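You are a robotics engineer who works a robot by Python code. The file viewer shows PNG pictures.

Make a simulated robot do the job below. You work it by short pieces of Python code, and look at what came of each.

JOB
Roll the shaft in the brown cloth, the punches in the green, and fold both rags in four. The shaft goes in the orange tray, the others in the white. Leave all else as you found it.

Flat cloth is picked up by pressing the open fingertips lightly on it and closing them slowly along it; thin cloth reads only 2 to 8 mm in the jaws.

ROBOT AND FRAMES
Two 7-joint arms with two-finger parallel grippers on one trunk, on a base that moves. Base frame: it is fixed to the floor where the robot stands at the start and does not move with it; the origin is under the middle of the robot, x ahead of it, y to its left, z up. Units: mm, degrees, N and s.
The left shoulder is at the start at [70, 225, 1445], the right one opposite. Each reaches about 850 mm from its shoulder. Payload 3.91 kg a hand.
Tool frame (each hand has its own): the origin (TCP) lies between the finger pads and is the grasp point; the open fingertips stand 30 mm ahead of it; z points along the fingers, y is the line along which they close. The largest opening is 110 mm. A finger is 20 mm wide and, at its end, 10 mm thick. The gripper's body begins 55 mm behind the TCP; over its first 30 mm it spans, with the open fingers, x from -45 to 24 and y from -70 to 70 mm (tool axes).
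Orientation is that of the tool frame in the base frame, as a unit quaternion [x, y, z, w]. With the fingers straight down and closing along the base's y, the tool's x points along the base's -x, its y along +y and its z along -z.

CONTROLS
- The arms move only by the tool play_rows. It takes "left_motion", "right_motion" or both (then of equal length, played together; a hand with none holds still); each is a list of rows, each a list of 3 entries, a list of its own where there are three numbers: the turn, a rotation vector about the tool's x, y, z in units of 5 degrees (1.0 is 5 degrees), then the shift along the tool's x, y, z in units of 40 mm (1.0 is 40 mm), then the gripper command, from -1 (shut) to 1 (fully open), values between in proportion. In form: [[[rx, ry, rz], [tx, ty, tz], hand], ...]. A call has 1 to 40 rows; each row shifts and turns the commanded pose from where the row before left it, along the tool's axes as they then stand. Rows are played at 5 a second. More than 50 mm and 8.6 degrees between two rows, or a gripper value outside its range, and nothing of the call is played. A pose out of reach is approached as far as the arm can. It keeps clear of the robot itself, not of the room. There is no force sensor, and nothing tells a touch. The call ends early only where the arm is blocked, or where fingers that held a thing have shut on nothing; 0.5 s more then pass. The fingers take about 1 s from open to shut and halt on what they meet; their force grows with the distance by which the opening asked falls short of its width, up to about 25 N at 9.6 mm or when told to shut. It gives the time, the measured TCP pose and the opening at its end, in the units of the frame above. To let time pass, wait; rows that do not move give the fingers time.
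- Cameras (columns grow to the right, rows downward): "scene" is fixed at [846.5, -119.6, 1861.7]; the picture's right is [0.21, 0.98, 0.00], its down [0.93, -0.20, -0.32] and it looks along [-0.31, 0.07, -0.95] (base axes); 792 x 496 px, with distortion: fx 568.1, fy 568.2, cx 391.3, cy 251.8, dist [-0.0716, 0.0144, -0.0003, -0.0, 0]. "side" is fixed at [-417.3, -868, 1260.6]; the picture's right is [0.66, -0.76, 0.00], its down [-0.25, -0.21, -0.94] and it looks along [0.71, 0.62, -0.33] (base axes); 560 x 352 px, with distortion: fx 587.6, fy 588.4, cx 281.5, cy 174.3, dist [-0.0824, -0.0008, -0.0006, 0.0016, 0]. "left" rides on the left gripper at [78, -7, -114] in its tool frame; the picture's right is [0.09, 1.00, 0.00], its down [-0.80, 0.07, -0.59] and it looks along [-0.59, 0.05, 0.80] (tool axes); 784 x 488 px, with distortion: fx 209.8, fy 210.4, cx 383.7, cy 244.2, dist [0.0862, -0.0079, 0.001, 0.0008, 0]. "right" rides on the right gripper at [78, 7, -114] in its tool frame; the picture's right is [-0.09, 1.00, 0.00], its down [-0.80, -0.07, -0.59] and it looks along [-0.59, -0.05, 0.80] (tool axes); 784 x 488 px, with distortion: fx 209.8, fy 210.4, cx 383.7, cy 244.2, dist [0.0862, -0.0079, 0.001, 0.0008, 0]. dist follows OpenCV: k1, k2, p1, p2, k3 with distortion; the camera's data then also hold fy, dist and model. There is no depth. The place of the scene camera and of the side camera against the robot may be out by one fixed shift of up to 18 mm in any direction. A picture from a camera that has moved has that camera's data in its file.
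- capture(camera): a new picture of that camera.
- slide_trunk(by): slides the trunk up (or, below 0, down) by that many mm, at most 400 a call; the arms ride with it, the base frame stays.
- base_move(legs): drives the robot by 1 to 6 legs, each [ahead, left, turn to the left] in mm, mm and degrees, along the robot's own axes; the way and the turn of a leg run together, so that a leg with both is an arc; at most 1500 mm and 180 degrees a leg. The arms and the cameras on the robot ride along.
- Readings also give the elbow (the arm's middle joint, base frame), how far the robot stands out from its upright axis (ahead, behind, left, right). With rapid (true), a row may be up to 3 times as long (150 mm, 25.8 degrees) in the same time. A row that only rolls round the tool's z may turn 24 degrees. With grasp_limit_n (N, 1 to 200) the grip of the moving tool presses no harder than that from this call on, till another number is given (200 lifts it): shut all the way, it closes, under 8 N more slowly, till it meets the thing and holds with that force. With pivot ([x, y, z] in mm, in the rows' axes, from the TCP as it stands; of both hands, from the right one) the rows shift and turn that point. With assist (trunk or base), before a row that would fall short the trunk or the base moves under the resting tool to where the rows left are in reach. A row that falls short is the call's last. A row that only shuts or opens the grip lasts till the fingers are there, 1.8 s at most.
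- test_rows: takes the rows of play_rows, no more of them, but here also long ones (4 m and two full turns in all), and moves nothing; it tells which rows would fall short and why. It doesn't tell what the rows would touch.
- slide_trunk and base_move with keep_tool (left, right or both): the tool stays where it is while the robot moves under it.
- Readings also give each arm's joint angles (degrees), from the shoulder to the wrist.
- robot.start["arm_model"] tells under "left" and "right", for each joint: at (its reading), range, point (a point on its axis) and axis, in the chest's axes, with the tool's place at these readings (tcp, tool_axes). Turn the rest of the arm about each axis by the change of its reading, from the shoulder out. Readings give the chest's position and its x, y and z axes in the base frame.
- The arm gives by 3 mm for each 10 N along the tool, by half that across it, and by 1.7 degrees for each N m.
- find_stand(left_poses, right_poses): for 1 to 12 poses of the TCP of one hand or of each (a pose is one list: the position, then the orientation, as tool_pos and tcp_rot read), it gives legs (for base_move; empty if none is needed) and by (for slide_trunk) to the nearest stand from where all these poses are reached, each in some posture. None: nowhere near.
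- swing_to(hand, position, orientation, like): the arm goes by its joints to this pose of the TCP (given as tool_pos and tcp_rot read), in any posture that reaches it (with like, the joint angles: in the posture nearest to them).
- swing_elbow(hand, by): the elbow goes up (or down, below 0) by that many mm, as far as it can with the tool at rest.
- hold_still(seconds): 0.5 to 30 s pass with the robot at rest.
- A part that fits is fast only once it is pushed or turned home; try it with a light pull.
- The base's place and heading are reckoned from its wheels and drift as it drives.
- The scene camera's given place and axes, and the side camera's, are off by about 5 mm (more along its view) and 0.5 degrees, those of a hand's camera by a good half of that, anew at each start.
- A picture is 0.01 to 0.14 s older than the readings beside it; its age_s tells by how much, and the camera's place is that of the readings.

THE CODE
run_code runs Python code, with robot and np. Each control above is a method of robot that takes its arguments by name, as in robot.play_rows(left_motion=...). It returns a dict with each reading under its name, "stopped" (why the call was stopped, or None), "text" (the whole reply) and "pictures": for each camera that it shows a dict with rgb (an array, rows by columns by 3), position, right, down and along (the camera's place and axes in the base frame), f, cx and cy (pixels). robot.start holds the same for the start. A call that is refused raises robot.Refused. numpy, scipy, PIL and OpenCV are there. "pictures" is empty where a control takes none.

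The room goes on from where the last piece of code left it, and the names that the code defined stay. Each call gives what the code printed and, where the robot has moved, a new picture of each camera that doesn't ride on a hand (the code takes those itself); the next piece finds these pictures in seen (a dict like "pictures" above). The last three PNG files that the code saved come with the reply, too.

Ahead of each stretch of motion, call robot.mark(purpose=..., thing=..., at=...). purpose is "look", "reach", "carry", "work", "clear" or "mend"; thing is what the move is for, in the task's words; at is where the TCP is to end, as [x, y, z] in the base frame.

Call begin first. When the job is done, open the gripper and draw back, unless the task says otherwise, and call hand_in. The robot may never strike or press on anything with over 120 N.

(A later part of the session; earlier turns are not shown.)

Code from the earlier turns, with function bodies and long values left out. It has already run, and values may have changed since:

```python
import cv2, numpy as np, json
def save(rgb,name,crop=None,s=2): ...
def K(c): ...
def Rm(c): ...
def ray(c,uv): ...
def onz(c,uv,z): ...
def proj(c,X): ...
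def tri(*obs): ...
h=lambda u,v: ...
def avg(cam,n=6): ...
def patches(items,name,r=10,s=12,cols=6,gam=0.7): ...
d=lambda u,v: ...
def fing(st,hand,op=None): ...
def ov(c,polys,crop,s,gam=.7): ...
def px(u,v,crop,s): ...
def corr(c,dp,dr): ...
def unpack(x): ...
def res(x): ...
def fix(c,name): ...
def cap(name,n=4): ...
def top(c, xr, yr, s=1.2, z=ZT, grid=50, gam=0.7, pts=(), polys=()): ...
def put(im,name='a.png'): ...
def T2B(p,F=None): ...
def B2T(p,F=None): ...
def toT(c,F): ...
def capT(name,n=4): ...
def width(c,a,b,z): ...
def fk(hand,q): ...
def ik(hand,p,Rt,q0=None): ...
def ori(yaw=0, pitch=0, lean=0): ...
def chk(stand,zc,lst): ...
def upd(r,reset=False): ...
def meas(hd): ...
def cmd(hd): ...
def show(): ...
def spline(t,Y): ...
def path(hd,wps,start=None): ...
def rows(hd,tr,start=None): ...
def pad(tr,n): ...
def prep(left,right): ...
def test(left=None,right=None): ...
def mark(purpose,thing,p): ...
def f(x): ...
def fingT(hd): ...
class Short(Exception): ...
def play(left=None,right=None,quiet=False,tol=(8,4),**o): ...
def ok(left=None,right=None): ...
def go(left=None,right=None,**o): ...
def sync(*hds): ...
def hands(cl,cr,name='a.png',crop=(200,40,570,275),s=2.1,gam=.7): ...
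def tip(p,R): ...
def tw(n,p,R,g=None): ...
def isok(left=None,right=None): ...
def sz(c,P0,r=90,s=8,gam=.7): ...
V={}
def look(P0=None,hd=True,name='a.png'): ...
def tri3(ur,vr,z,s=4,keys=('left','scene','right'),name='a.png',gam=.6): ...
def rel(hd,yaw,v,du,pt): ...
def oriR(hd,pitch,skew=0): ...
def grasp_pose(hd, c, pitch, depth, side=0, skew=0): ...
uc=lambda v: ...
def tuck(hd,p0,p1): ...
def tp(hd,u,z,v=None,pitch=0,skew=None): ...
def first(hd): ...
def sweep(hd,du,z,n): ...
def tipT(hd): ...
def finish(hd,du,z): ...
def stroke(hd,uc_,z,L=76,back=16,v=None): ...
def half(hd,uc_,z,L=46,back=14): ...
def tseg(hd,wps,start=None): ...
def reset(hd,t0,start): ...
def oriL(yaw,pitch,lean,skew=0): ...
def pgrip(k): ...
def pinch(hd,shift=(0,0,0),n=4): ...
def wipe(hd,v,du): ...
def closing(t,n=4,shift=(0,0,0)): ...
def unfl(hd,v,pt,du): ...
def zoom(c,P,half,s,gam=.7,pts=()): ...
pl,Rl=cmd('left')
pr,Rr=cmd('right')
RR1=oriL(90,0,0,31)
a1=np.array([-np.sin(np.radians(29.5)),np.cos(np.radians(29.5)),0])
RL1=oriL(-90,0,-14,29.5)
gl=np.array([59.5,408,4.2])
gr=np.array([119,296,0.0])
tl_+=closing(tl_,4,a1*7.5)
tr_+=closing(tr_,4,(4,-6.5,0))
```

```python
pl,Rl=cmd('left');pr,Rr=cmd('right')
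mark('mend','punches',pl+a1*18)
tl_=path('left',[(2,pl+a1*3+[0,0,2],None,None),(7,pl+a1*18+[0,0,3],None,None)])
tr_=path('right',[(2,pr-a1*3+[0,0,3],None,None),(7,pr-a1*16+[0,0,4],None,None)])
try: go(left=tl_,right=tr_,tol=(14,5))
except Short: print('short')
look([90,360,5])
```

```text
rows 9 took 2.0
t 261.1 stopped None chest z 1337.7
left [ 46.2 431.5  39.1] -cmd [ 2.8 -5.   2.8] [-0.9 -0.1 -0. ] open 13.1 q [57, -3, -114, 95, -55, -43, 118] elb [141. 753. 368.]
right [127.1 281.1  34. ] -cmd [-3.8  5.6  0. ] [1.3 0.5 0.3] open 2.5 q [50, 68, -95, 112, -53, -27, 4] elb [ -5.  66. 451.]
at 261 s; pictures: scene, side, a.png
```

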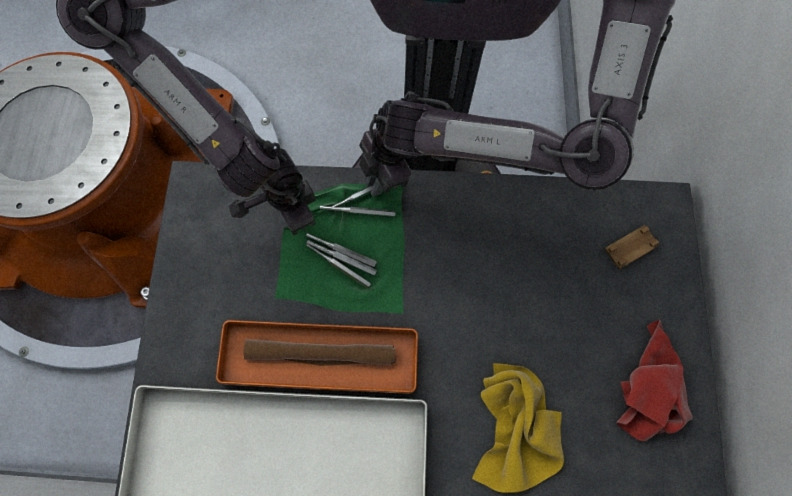

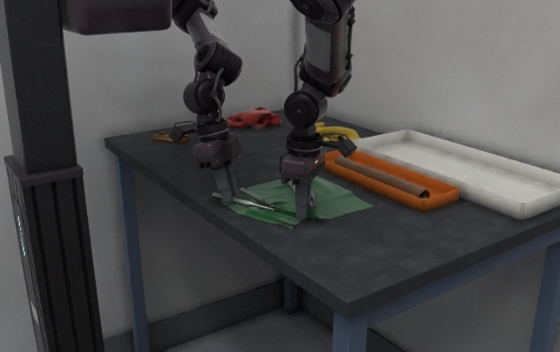

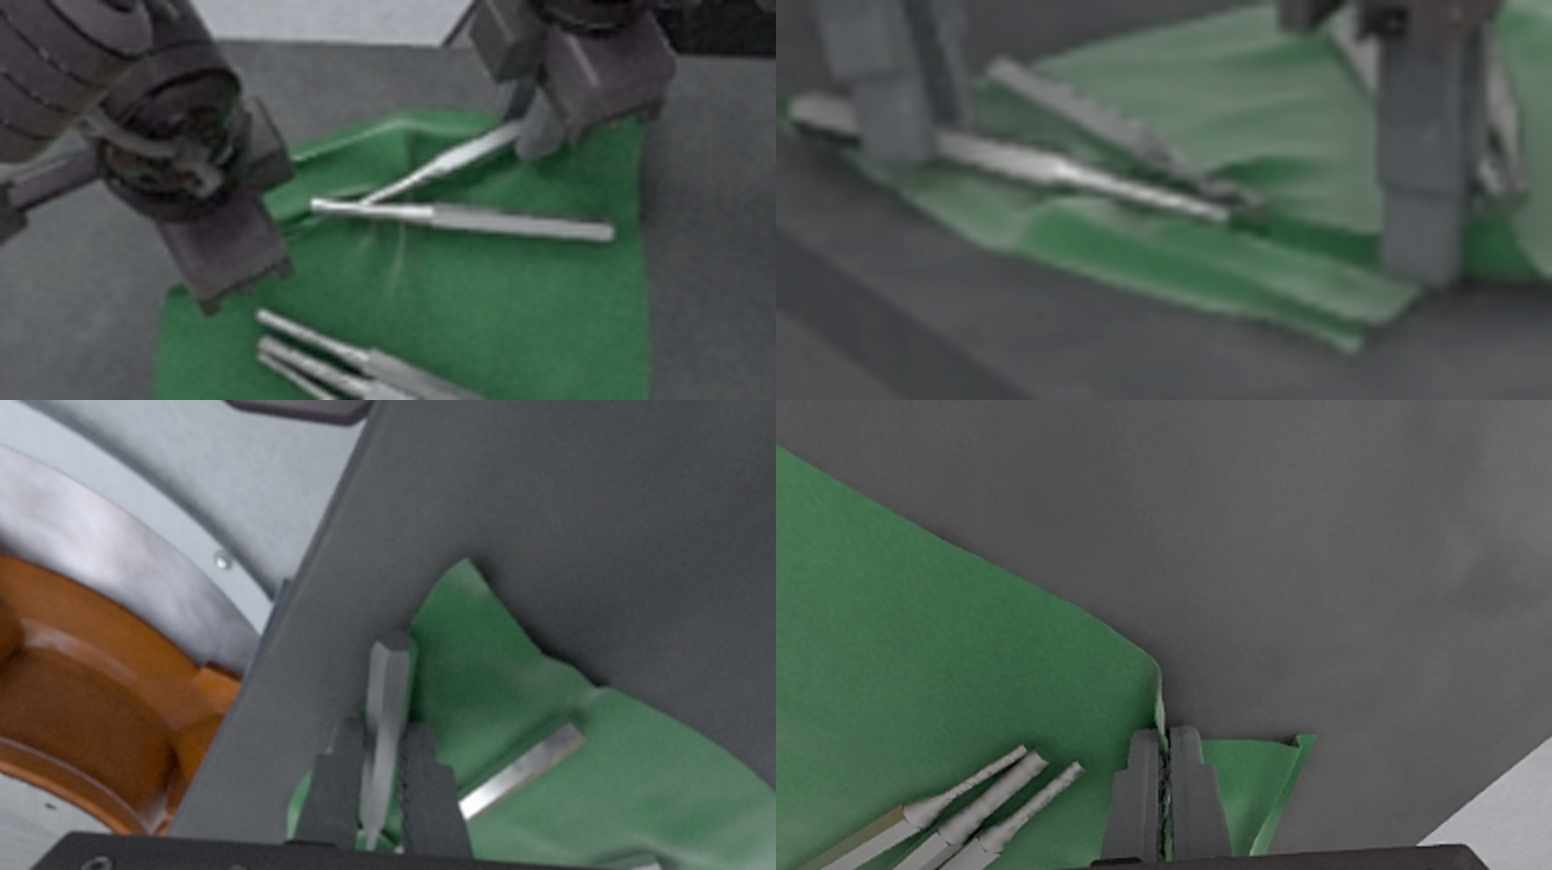

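```python
pl,Rl=cmd('left');pr,Rr=cmd('right')
tl_=path('left',[(4,pl+a1*7,None,None)])
tr_=path('right',[(4,pr-a1*7,None,None)])
try: go(left=tl_,right=tr_,tol=(16,5))
except Short: print('short')
look([90,360,5])
```

```text
rows 4 took 1.2
t 262.3 stopped None chest z 1337.7
left [ 42.4 439.2  39.1] -cmd [ 2.5 -3.4  2.8] [-0.8 -0.2 -0. ] open 13.1 q [57, -2, -114, 96, -55, -44, 119] elb [142. 758. 367.]
right [131.5 273.9  33.9] -cmd [-2.9  4.4 -0.1] [1.  0.2 0.3] open 2.3 q [50, 68, -95, 111, -53, -27, 3] elb [ -6.  65. 453.]
at 265 s; pictures: scene, side, a.png
```

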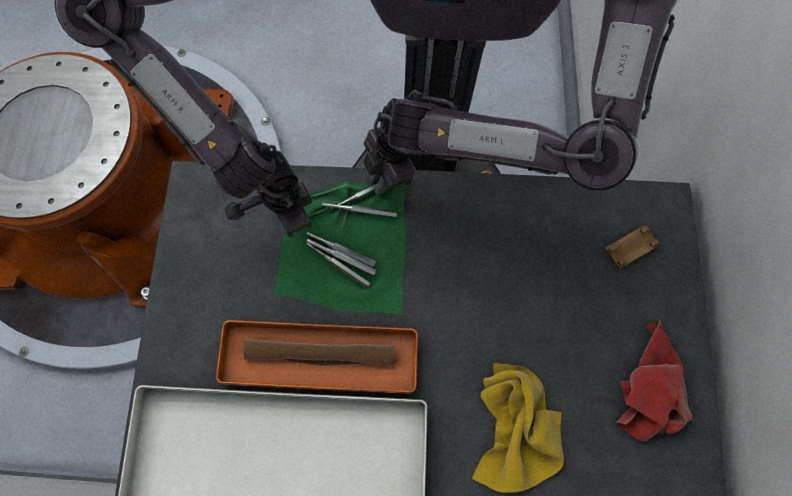

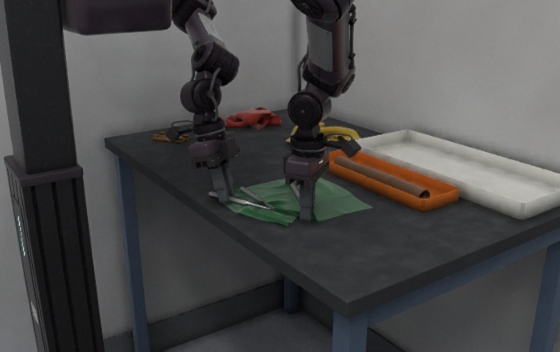

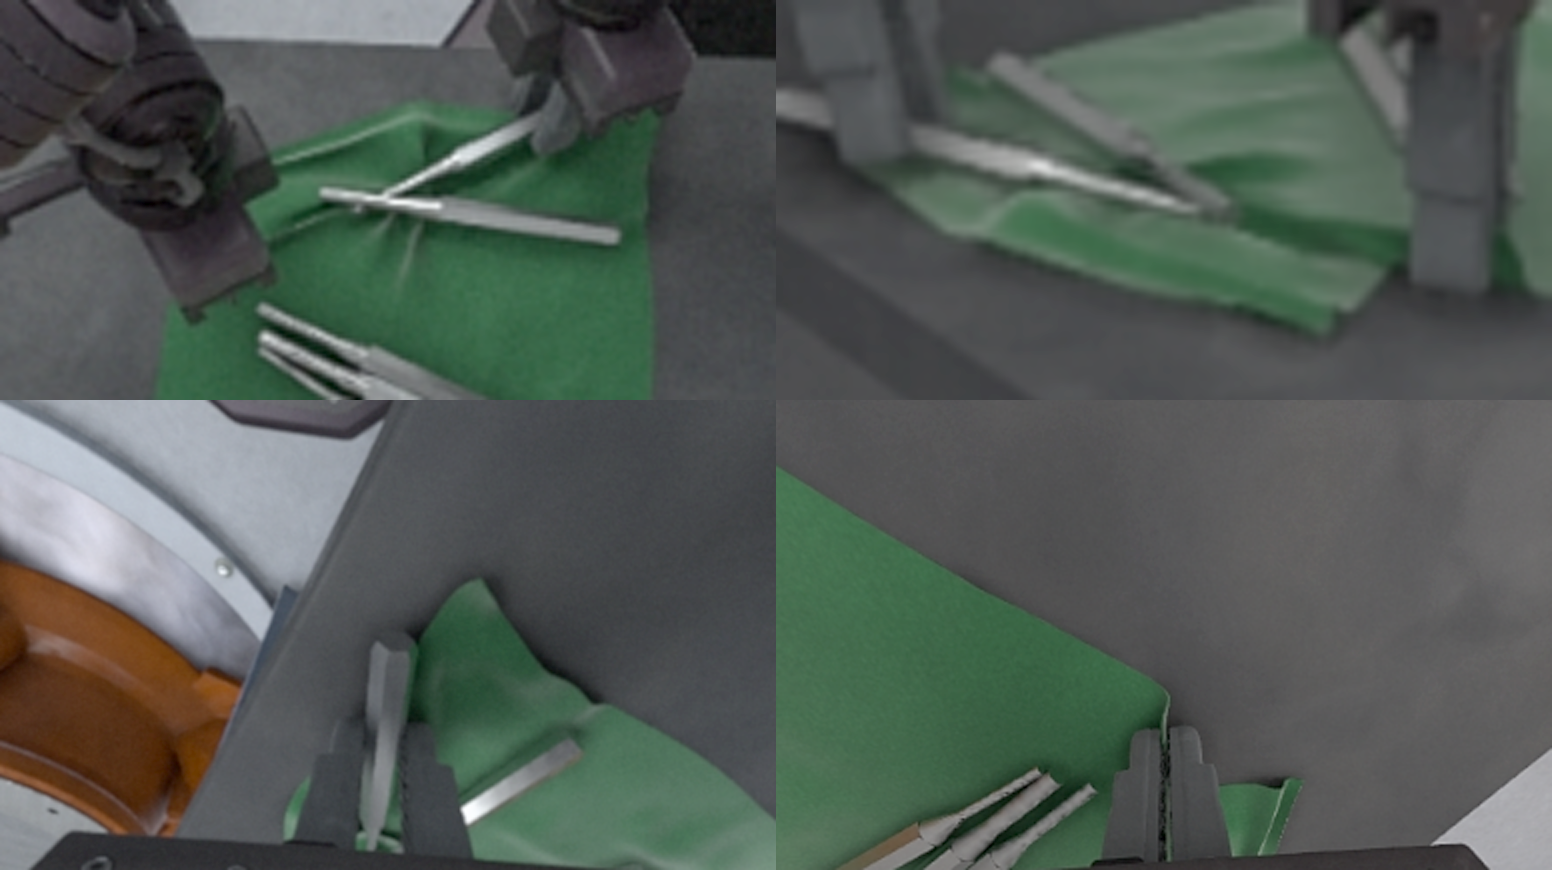

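```python
pl,Rl=cmd('left');pr,Rr=cmd('right')
mark('mend','green cloth',tip([108,300,30],oriL(90,0,0,10)))
tl_=path('left',[(4,pl-a1*17+[0,0,-1],None,None),(6,None,None,None)])
tr_=path('right',[(2,pr+a1*5,None,0),(3,pr+a1*5+[0,0,6],None,22),tw(5,[108,298,30],oriL(90,0,0,10),22)])
go(left=tl_,right=tr_,tol=(16,5))
look([90,360,5])
tri3((20,200),(250,480),9,s=3,keys=('left','scene'),name='b.png')
put(ov(V['right'],[],(330,170,450,280),9),'c.png')
```

```text
rows 10 took 5.1
t 267.4 stopped None chest z 1337.4
left [ 48.4 429.1  37.5] -cmd [0.1 1.3 2.2] [-0.2  0.1 -0.1] open 13.1 q [57, -4, -113, 94, -56, -42, 119] elb [141. 747. 369.]
right [107.8 296.7  60.4] -cmd [-0.2 -1.3  0.4] [ 0.  -0.   0.2] open 22.1 q [48, 69, -92, 119, -58, -32, 31] elb [-11.  63. 453.]
at 267 s; pictures: scene, side, a.png, b.png, c.png
```

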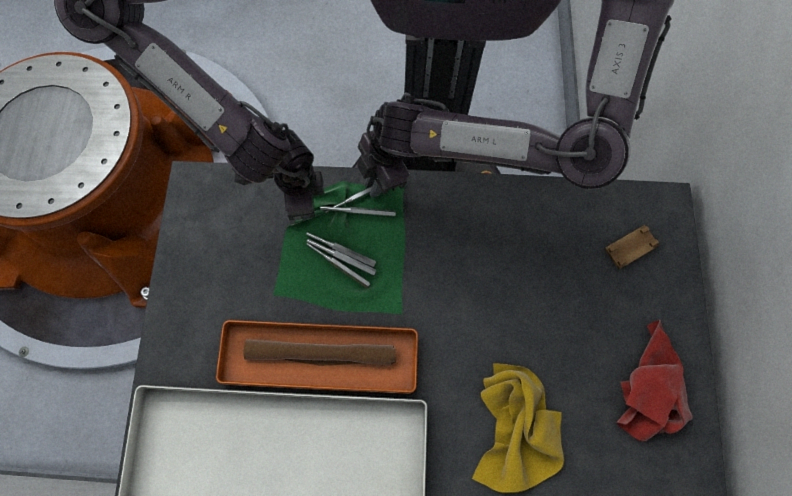

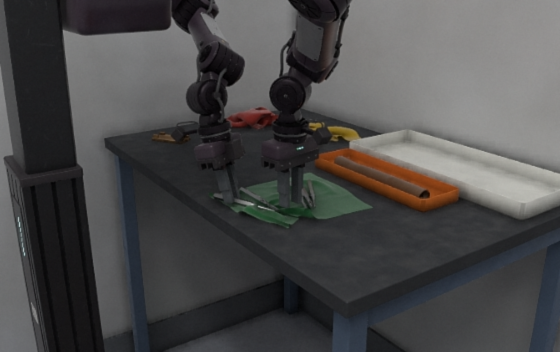

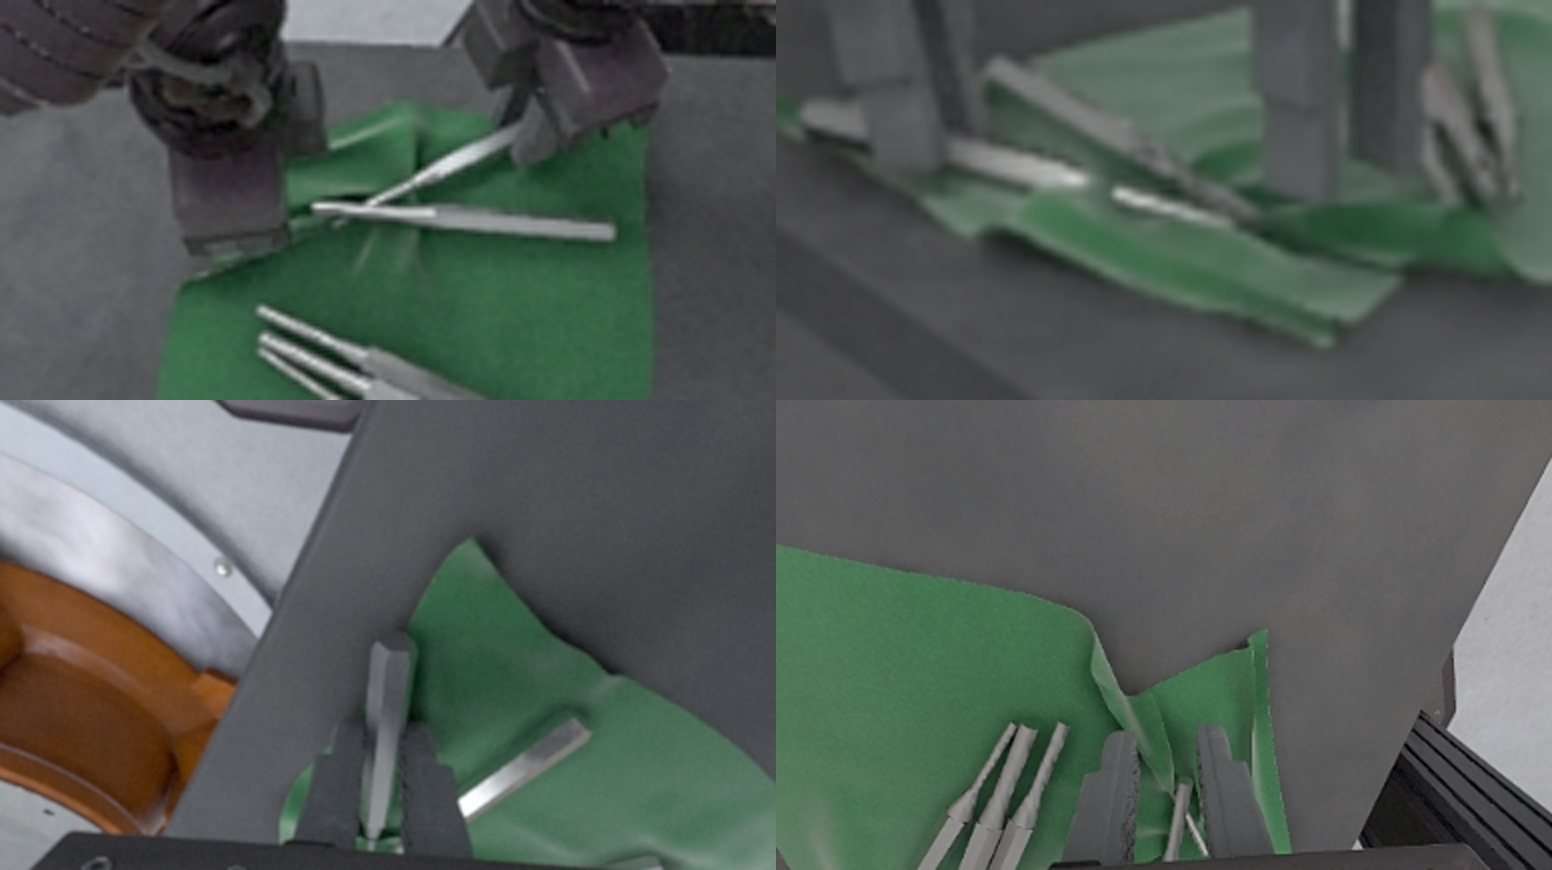

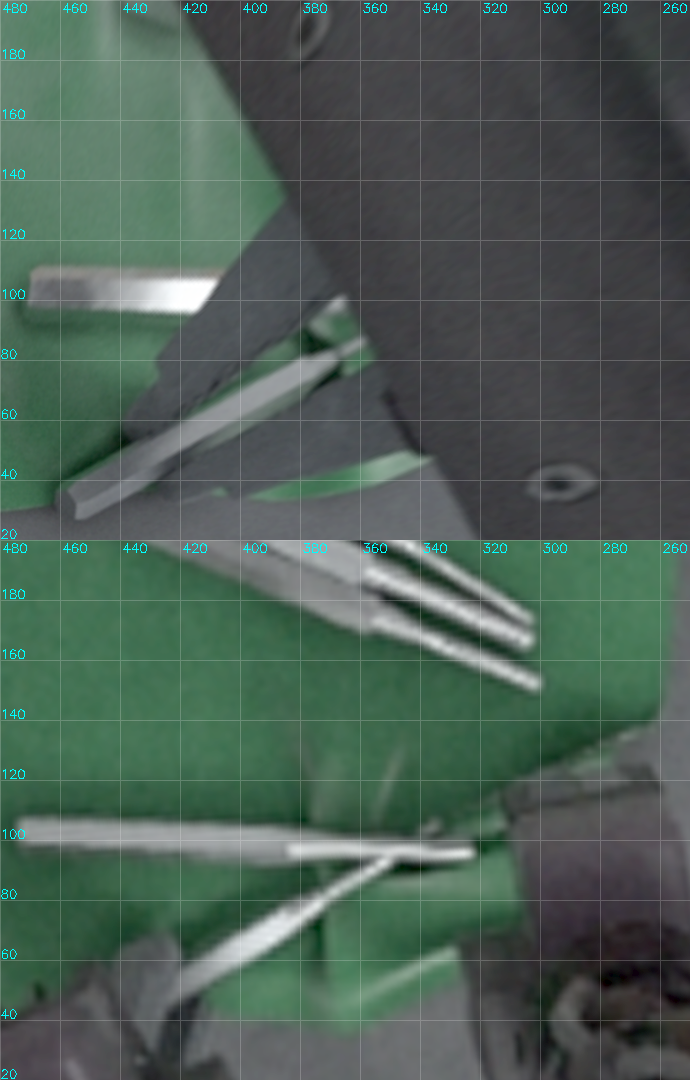

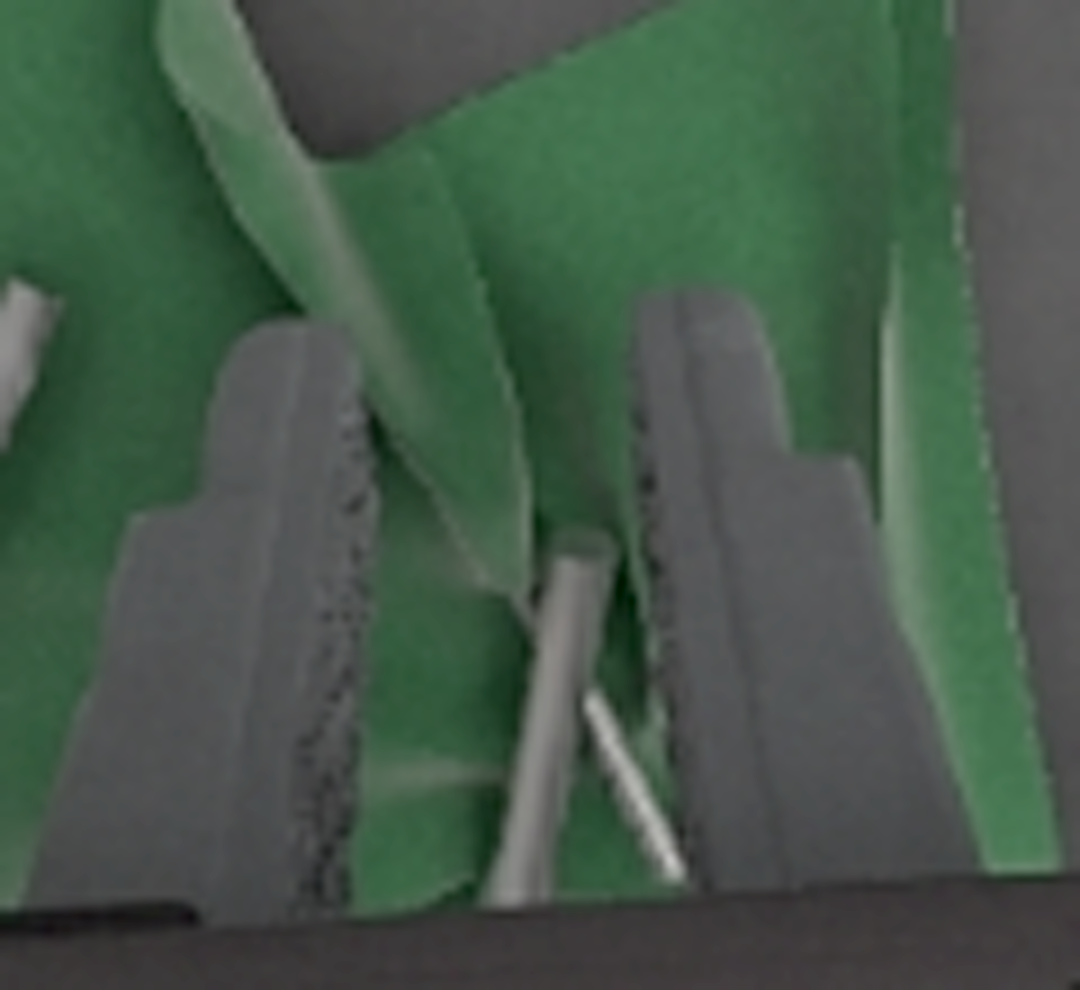

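```python
R2=oriL(90,0,34,-3)
g2=np.array([100.5,402,8.2])
tr_=path('right',[tw(6,[101,385,34],R2,20),tw(4,g2,R2,20)])
tr_+=closing(tr_,3,(0,6,0))
t2=path('right',[tw(3,g2+[2,4,14],R2,0),tw(4,g2+[36,2,13],R2,0),tw(3,g2+[38,0,0.5],R2,0)],start=tr_[-1])
print(isok(None,tr_+t2))
mark('mend','punches',tip(g2,R2))
go(right=tr_[:6],tol=(10,4))
look([100,380,5])
tri3((40,200),(300,490),9,s=3,keys=('left','right'),name='b.png')
```

```text
True
rows 6 took 1.7
t 269.1 stopped None chest z 1337.4
left [ 48.3 429.   37.5] -cmd [-0.   1.2  2.2] [-0.2  0.1 -0.1] open 13.1 q [57, -4, -113, 94, -56, -42, 119] elb [141. 747. 369.]
right [ 99.4 367.6  59.5] -cmd [-0.7 -0.7  0.6] [ 0.  -0.1  0.3] open 19.1 q [38, 76, -91, 116, -28, -1, 25] elb [-48.  50. 463.]
at 269 s; pictures: scene, side, a.png, b.png
```

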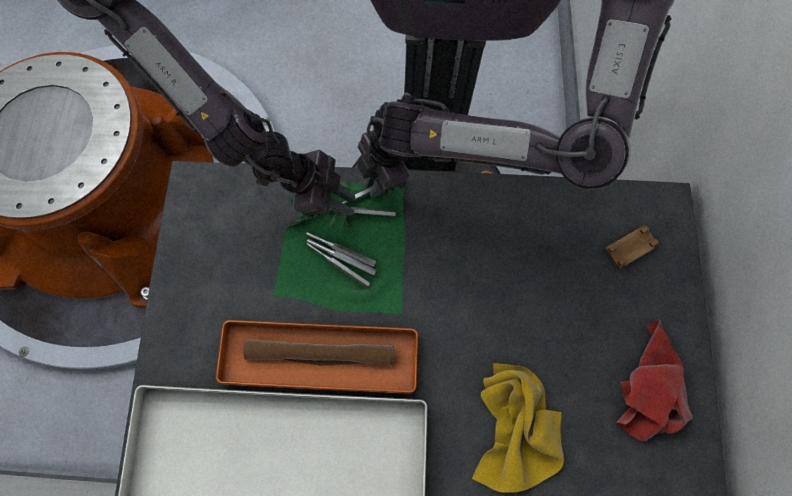

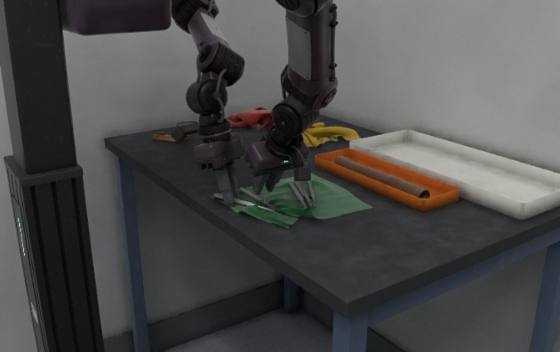

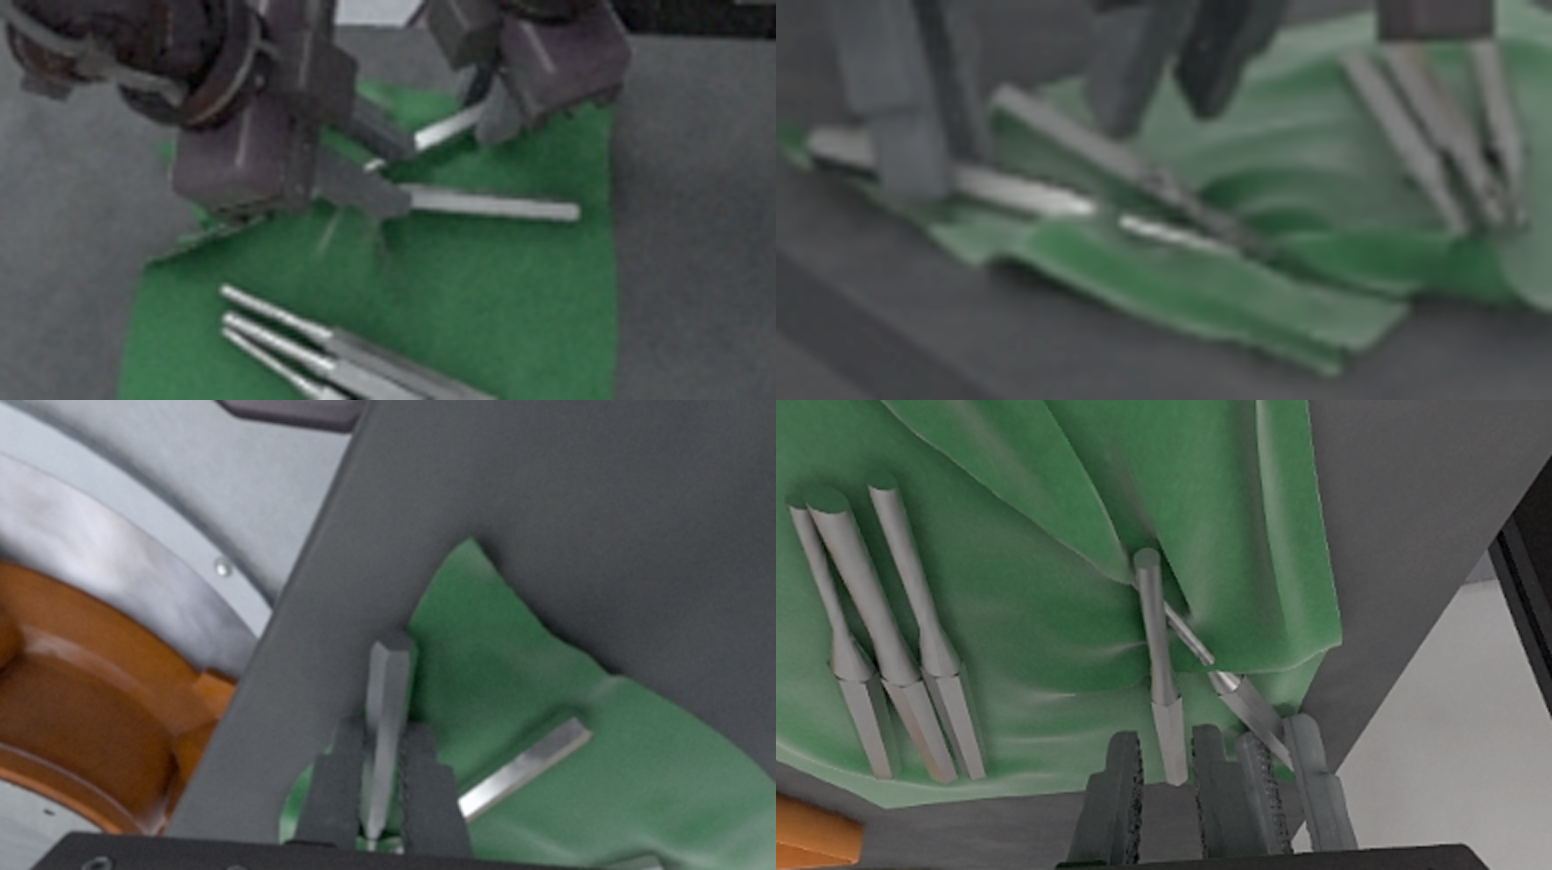

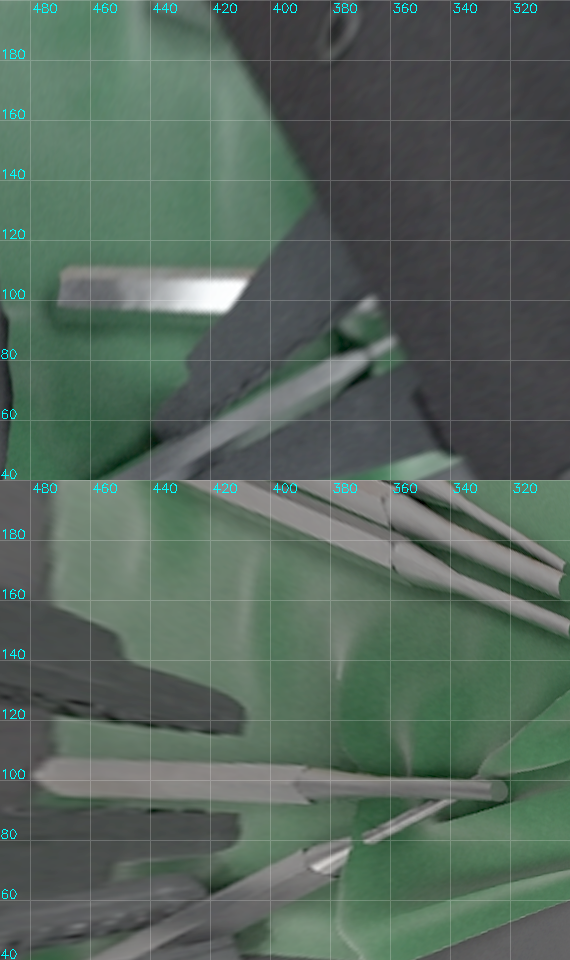

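```python
g2=np.array([100.3,403,8.2])
tr_=path('right',[tw(4,g2,R2,20)])
tr_+=closing(tr_,3,(0,6,0))
tr_+=path('right',[tw(3,g2+[2,4,14],R2,0),tw(4,g2+[35,-2,13],R2,0),tw(3,g2+[37,-6,0.5],R2,0)],start=tr_[-1])
mark('mend','punches',tip(g2+[37,-6,0.5],R2))
go(right=tr_,tol=(10,4))
look([100,380,5])
```

```text
rows 18 took 3.9
t 273.0 stopped None chest z 1337.7
left [ 48.3 429.   37.5] -cmd [-0.   1.2  2.2] [-0.2  0.1 -0.1] open 13.1 q [57, -4, -113, 94, -56, -42, 119] elb [141. 747. 369.]
right [136.3 379.5  33.7] -cmd [-0.1 -0.7  0.1] [0.1 0.1 0.5] open 12.9 q [40, 67, -91, 107, -30, 1, 26] elb [-19.  66. 435.]
at 273 s; pictures: scene, side, a.png
```

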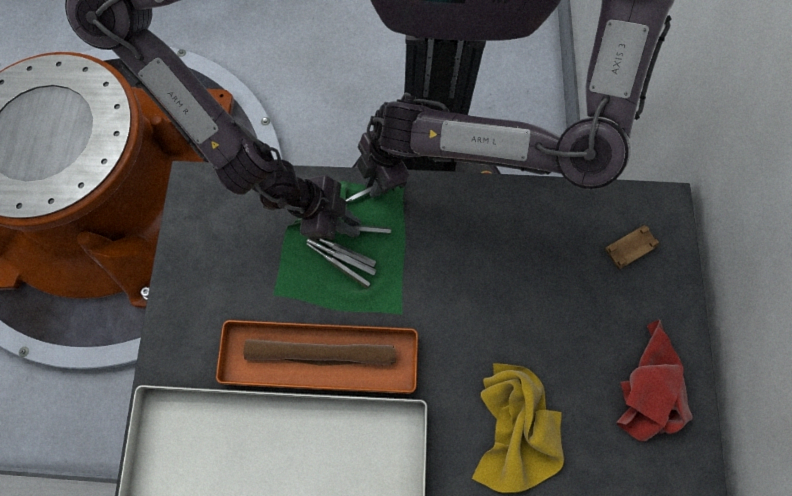

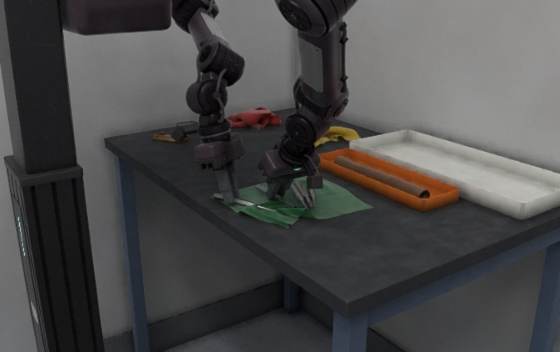

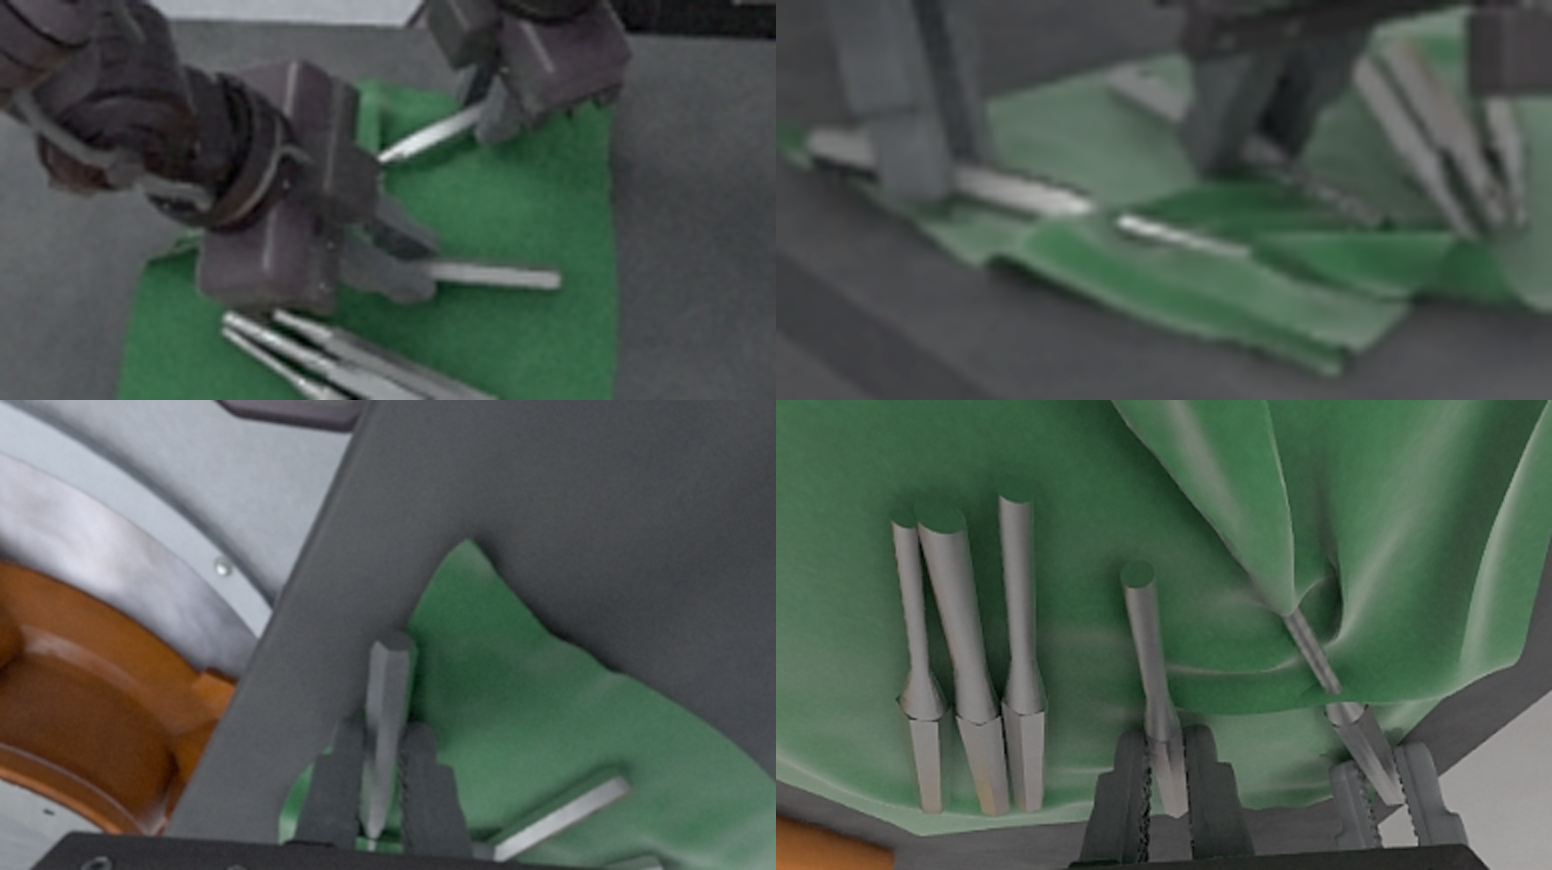

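```python
Rr_=capT('right',8)
put(zoom(Rr_,[92,354,11],(50,55),10,gam=.8),'b.png')
```

```text
at 273 s; pictures: b.png
```

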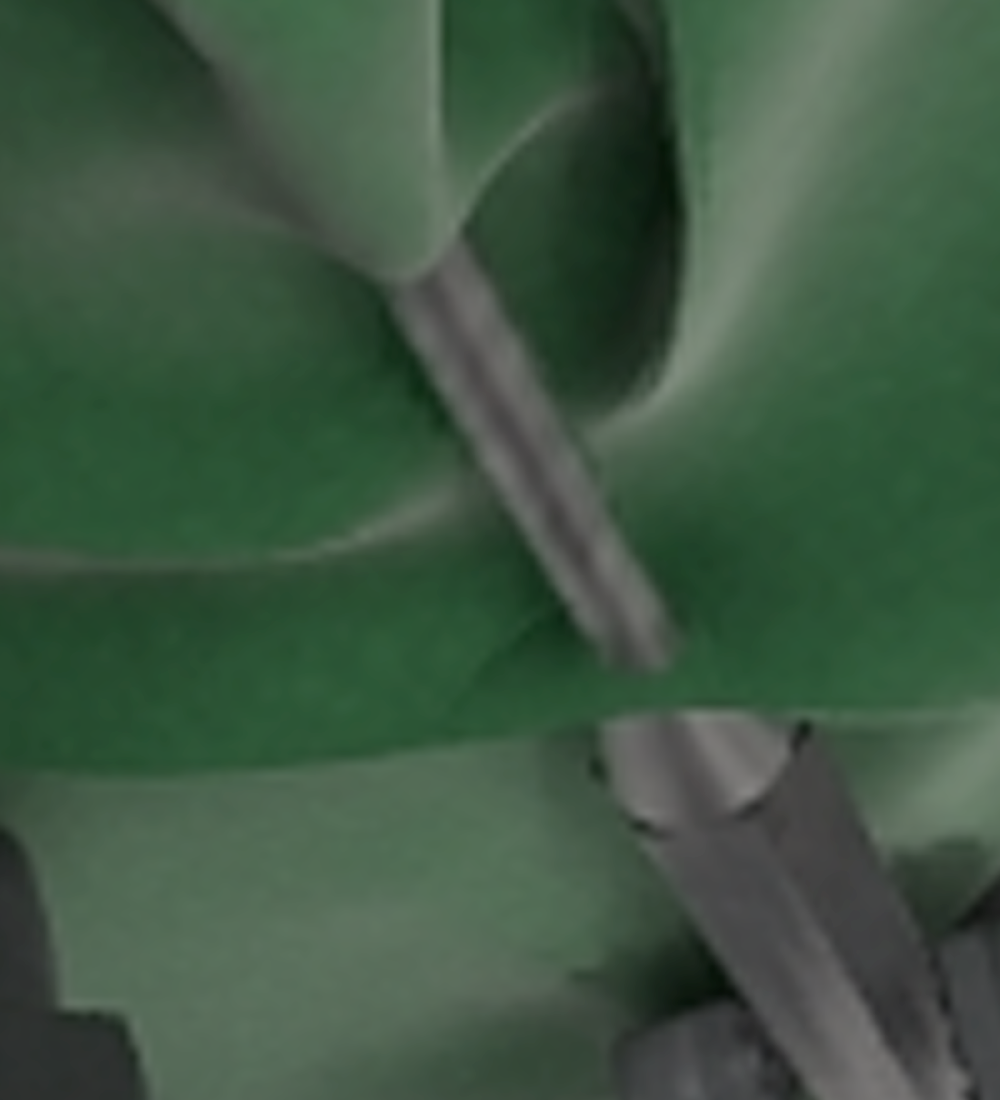

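```python
put(np.hstack([top(Rr_,(30,190),(240,420),4.5,z=3,grid=20),top(Rr_,(30,190),(240,420),4.5,z=11,grid=20)]),'b.png')
put(ov(Rr_,[],(300,0,600,260),4),'c.png')
```

```text
at 273 s; pictures: b.png, c.png
```

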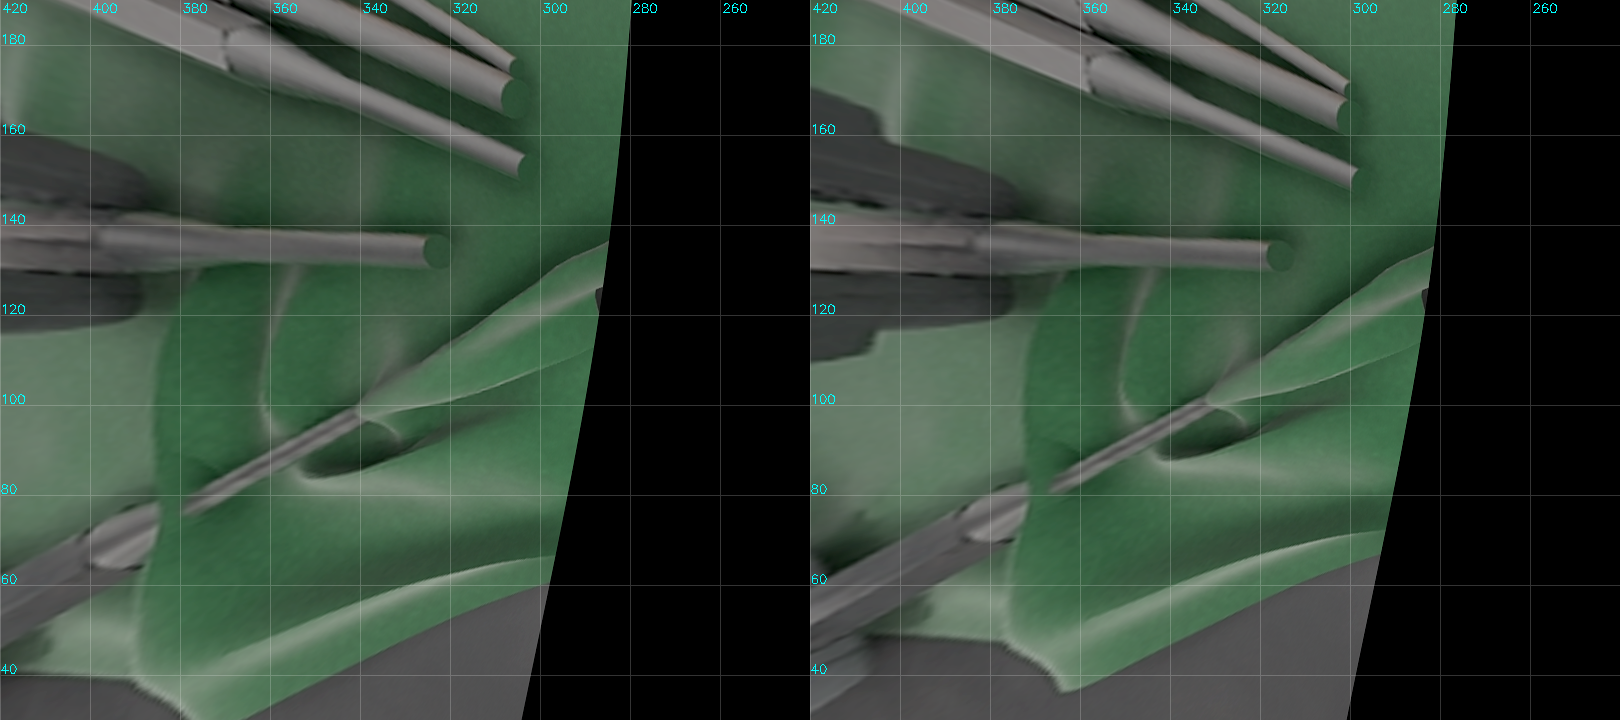

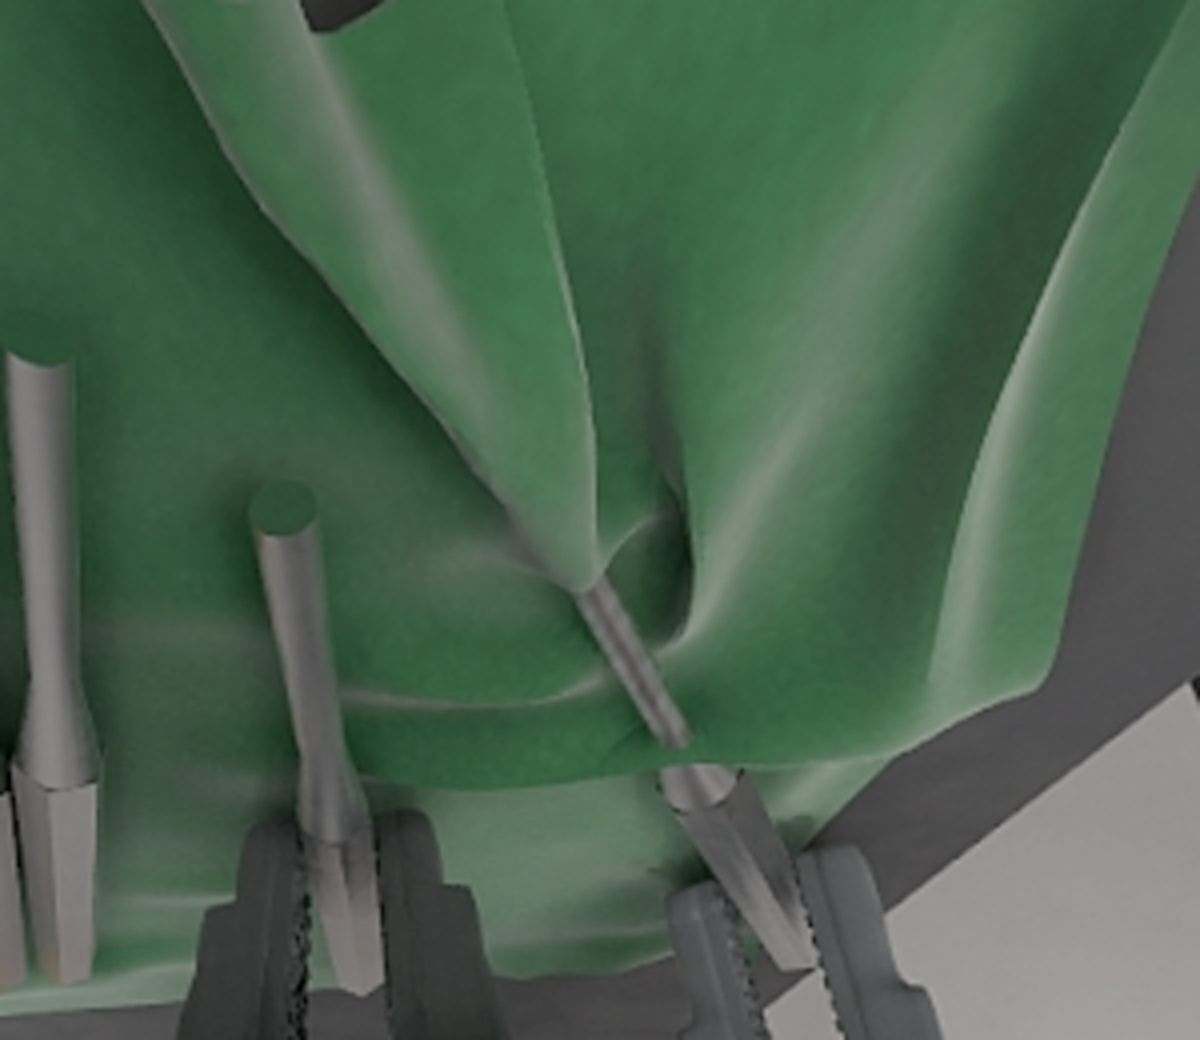

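```python
pl,Rl=cmd('left');pr,Rr=cmd('right')
R3=oriL(90,0,38,29.5)
apex=np.array([101,331.5,0])
h3=apex+a1*18+[0,0,5.8]
tr_=path('right',[(2,pr+[0,-3,0.5],None,21),tw(3,[134,384,34],R2,24),tw(6,h3+[0,0,28],R3,26),tw(4,h3,R3,26)])
RL2=oriL(-90,0,-11,29.5)
tl0=pl+30*Rl[:,2]   # finger tips now
print(tl0)
fw=np.array([0.46,-0.888,0])
tl_=path('left',[tw(4,tl0+fw*14+[0,0,5],RL2,0),tw(5,tl0+fw*40+[0,0,5],RL2,0),tw(5,tl0+fw*68+[0,0,5],RL2,0)])
print(isok(None,tr_))
print(isok([(pl,Rl,0)]*len(tr_)+tl_,pad(tr_,len(tr_)+len(tl_))))
mark('mend','green cloth',tip(h3,R3))
go(right=tr_,tol=(10,4))
mark('mend','punches',tl_[8][0])
go(left=tl_[:9],tol=(10,4))
look([100,340,5])
put(ov(V['right'],[],(240,0,540,260),4),'c.png')
```

```text
[ 51.86743482 421.49051329   6.2       ]
True
True
rows 15 took 4.0
t 277.0 stopped None chest z 1337.0
left [ 48.1 429.1  37.4] -cmd [-0.2  1.3  2.1] [-0.2  0.1 -0.1] open 13.1 q [57, -4, -113, 94, -56, -42, 119] elb [141. 747. 368.]
right [102.  330.4  31.3] -cmd [ 0.8 -0.7  1.9] [0.5 0.1 0.2] open 26.0 q [49, 65, -97, 97, -50, 17, -5] elb [  5.  73. 440.]
rows 9 took 2.2
t 279.2 stopped None chest z 1336.9
left [ 66.9 392.1  42.6] -cmd [-0.6  1.2  2. ] [-0.1  0.2  0. ] open 13.1 q [56, -11, -109, 83, -62, -37, 118] elb [134. 708. 370.]
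right [102.1 330.2  31.3] -cmd [ 0.9 -0.8  1.9] [0.5 0.1 0.2] open 26.0 q [49, 65, -97, 97, -50, 17, -5] elb [  4.  73. 440.]
at 279 s; pictures: scene, side, a.png, c.png
```

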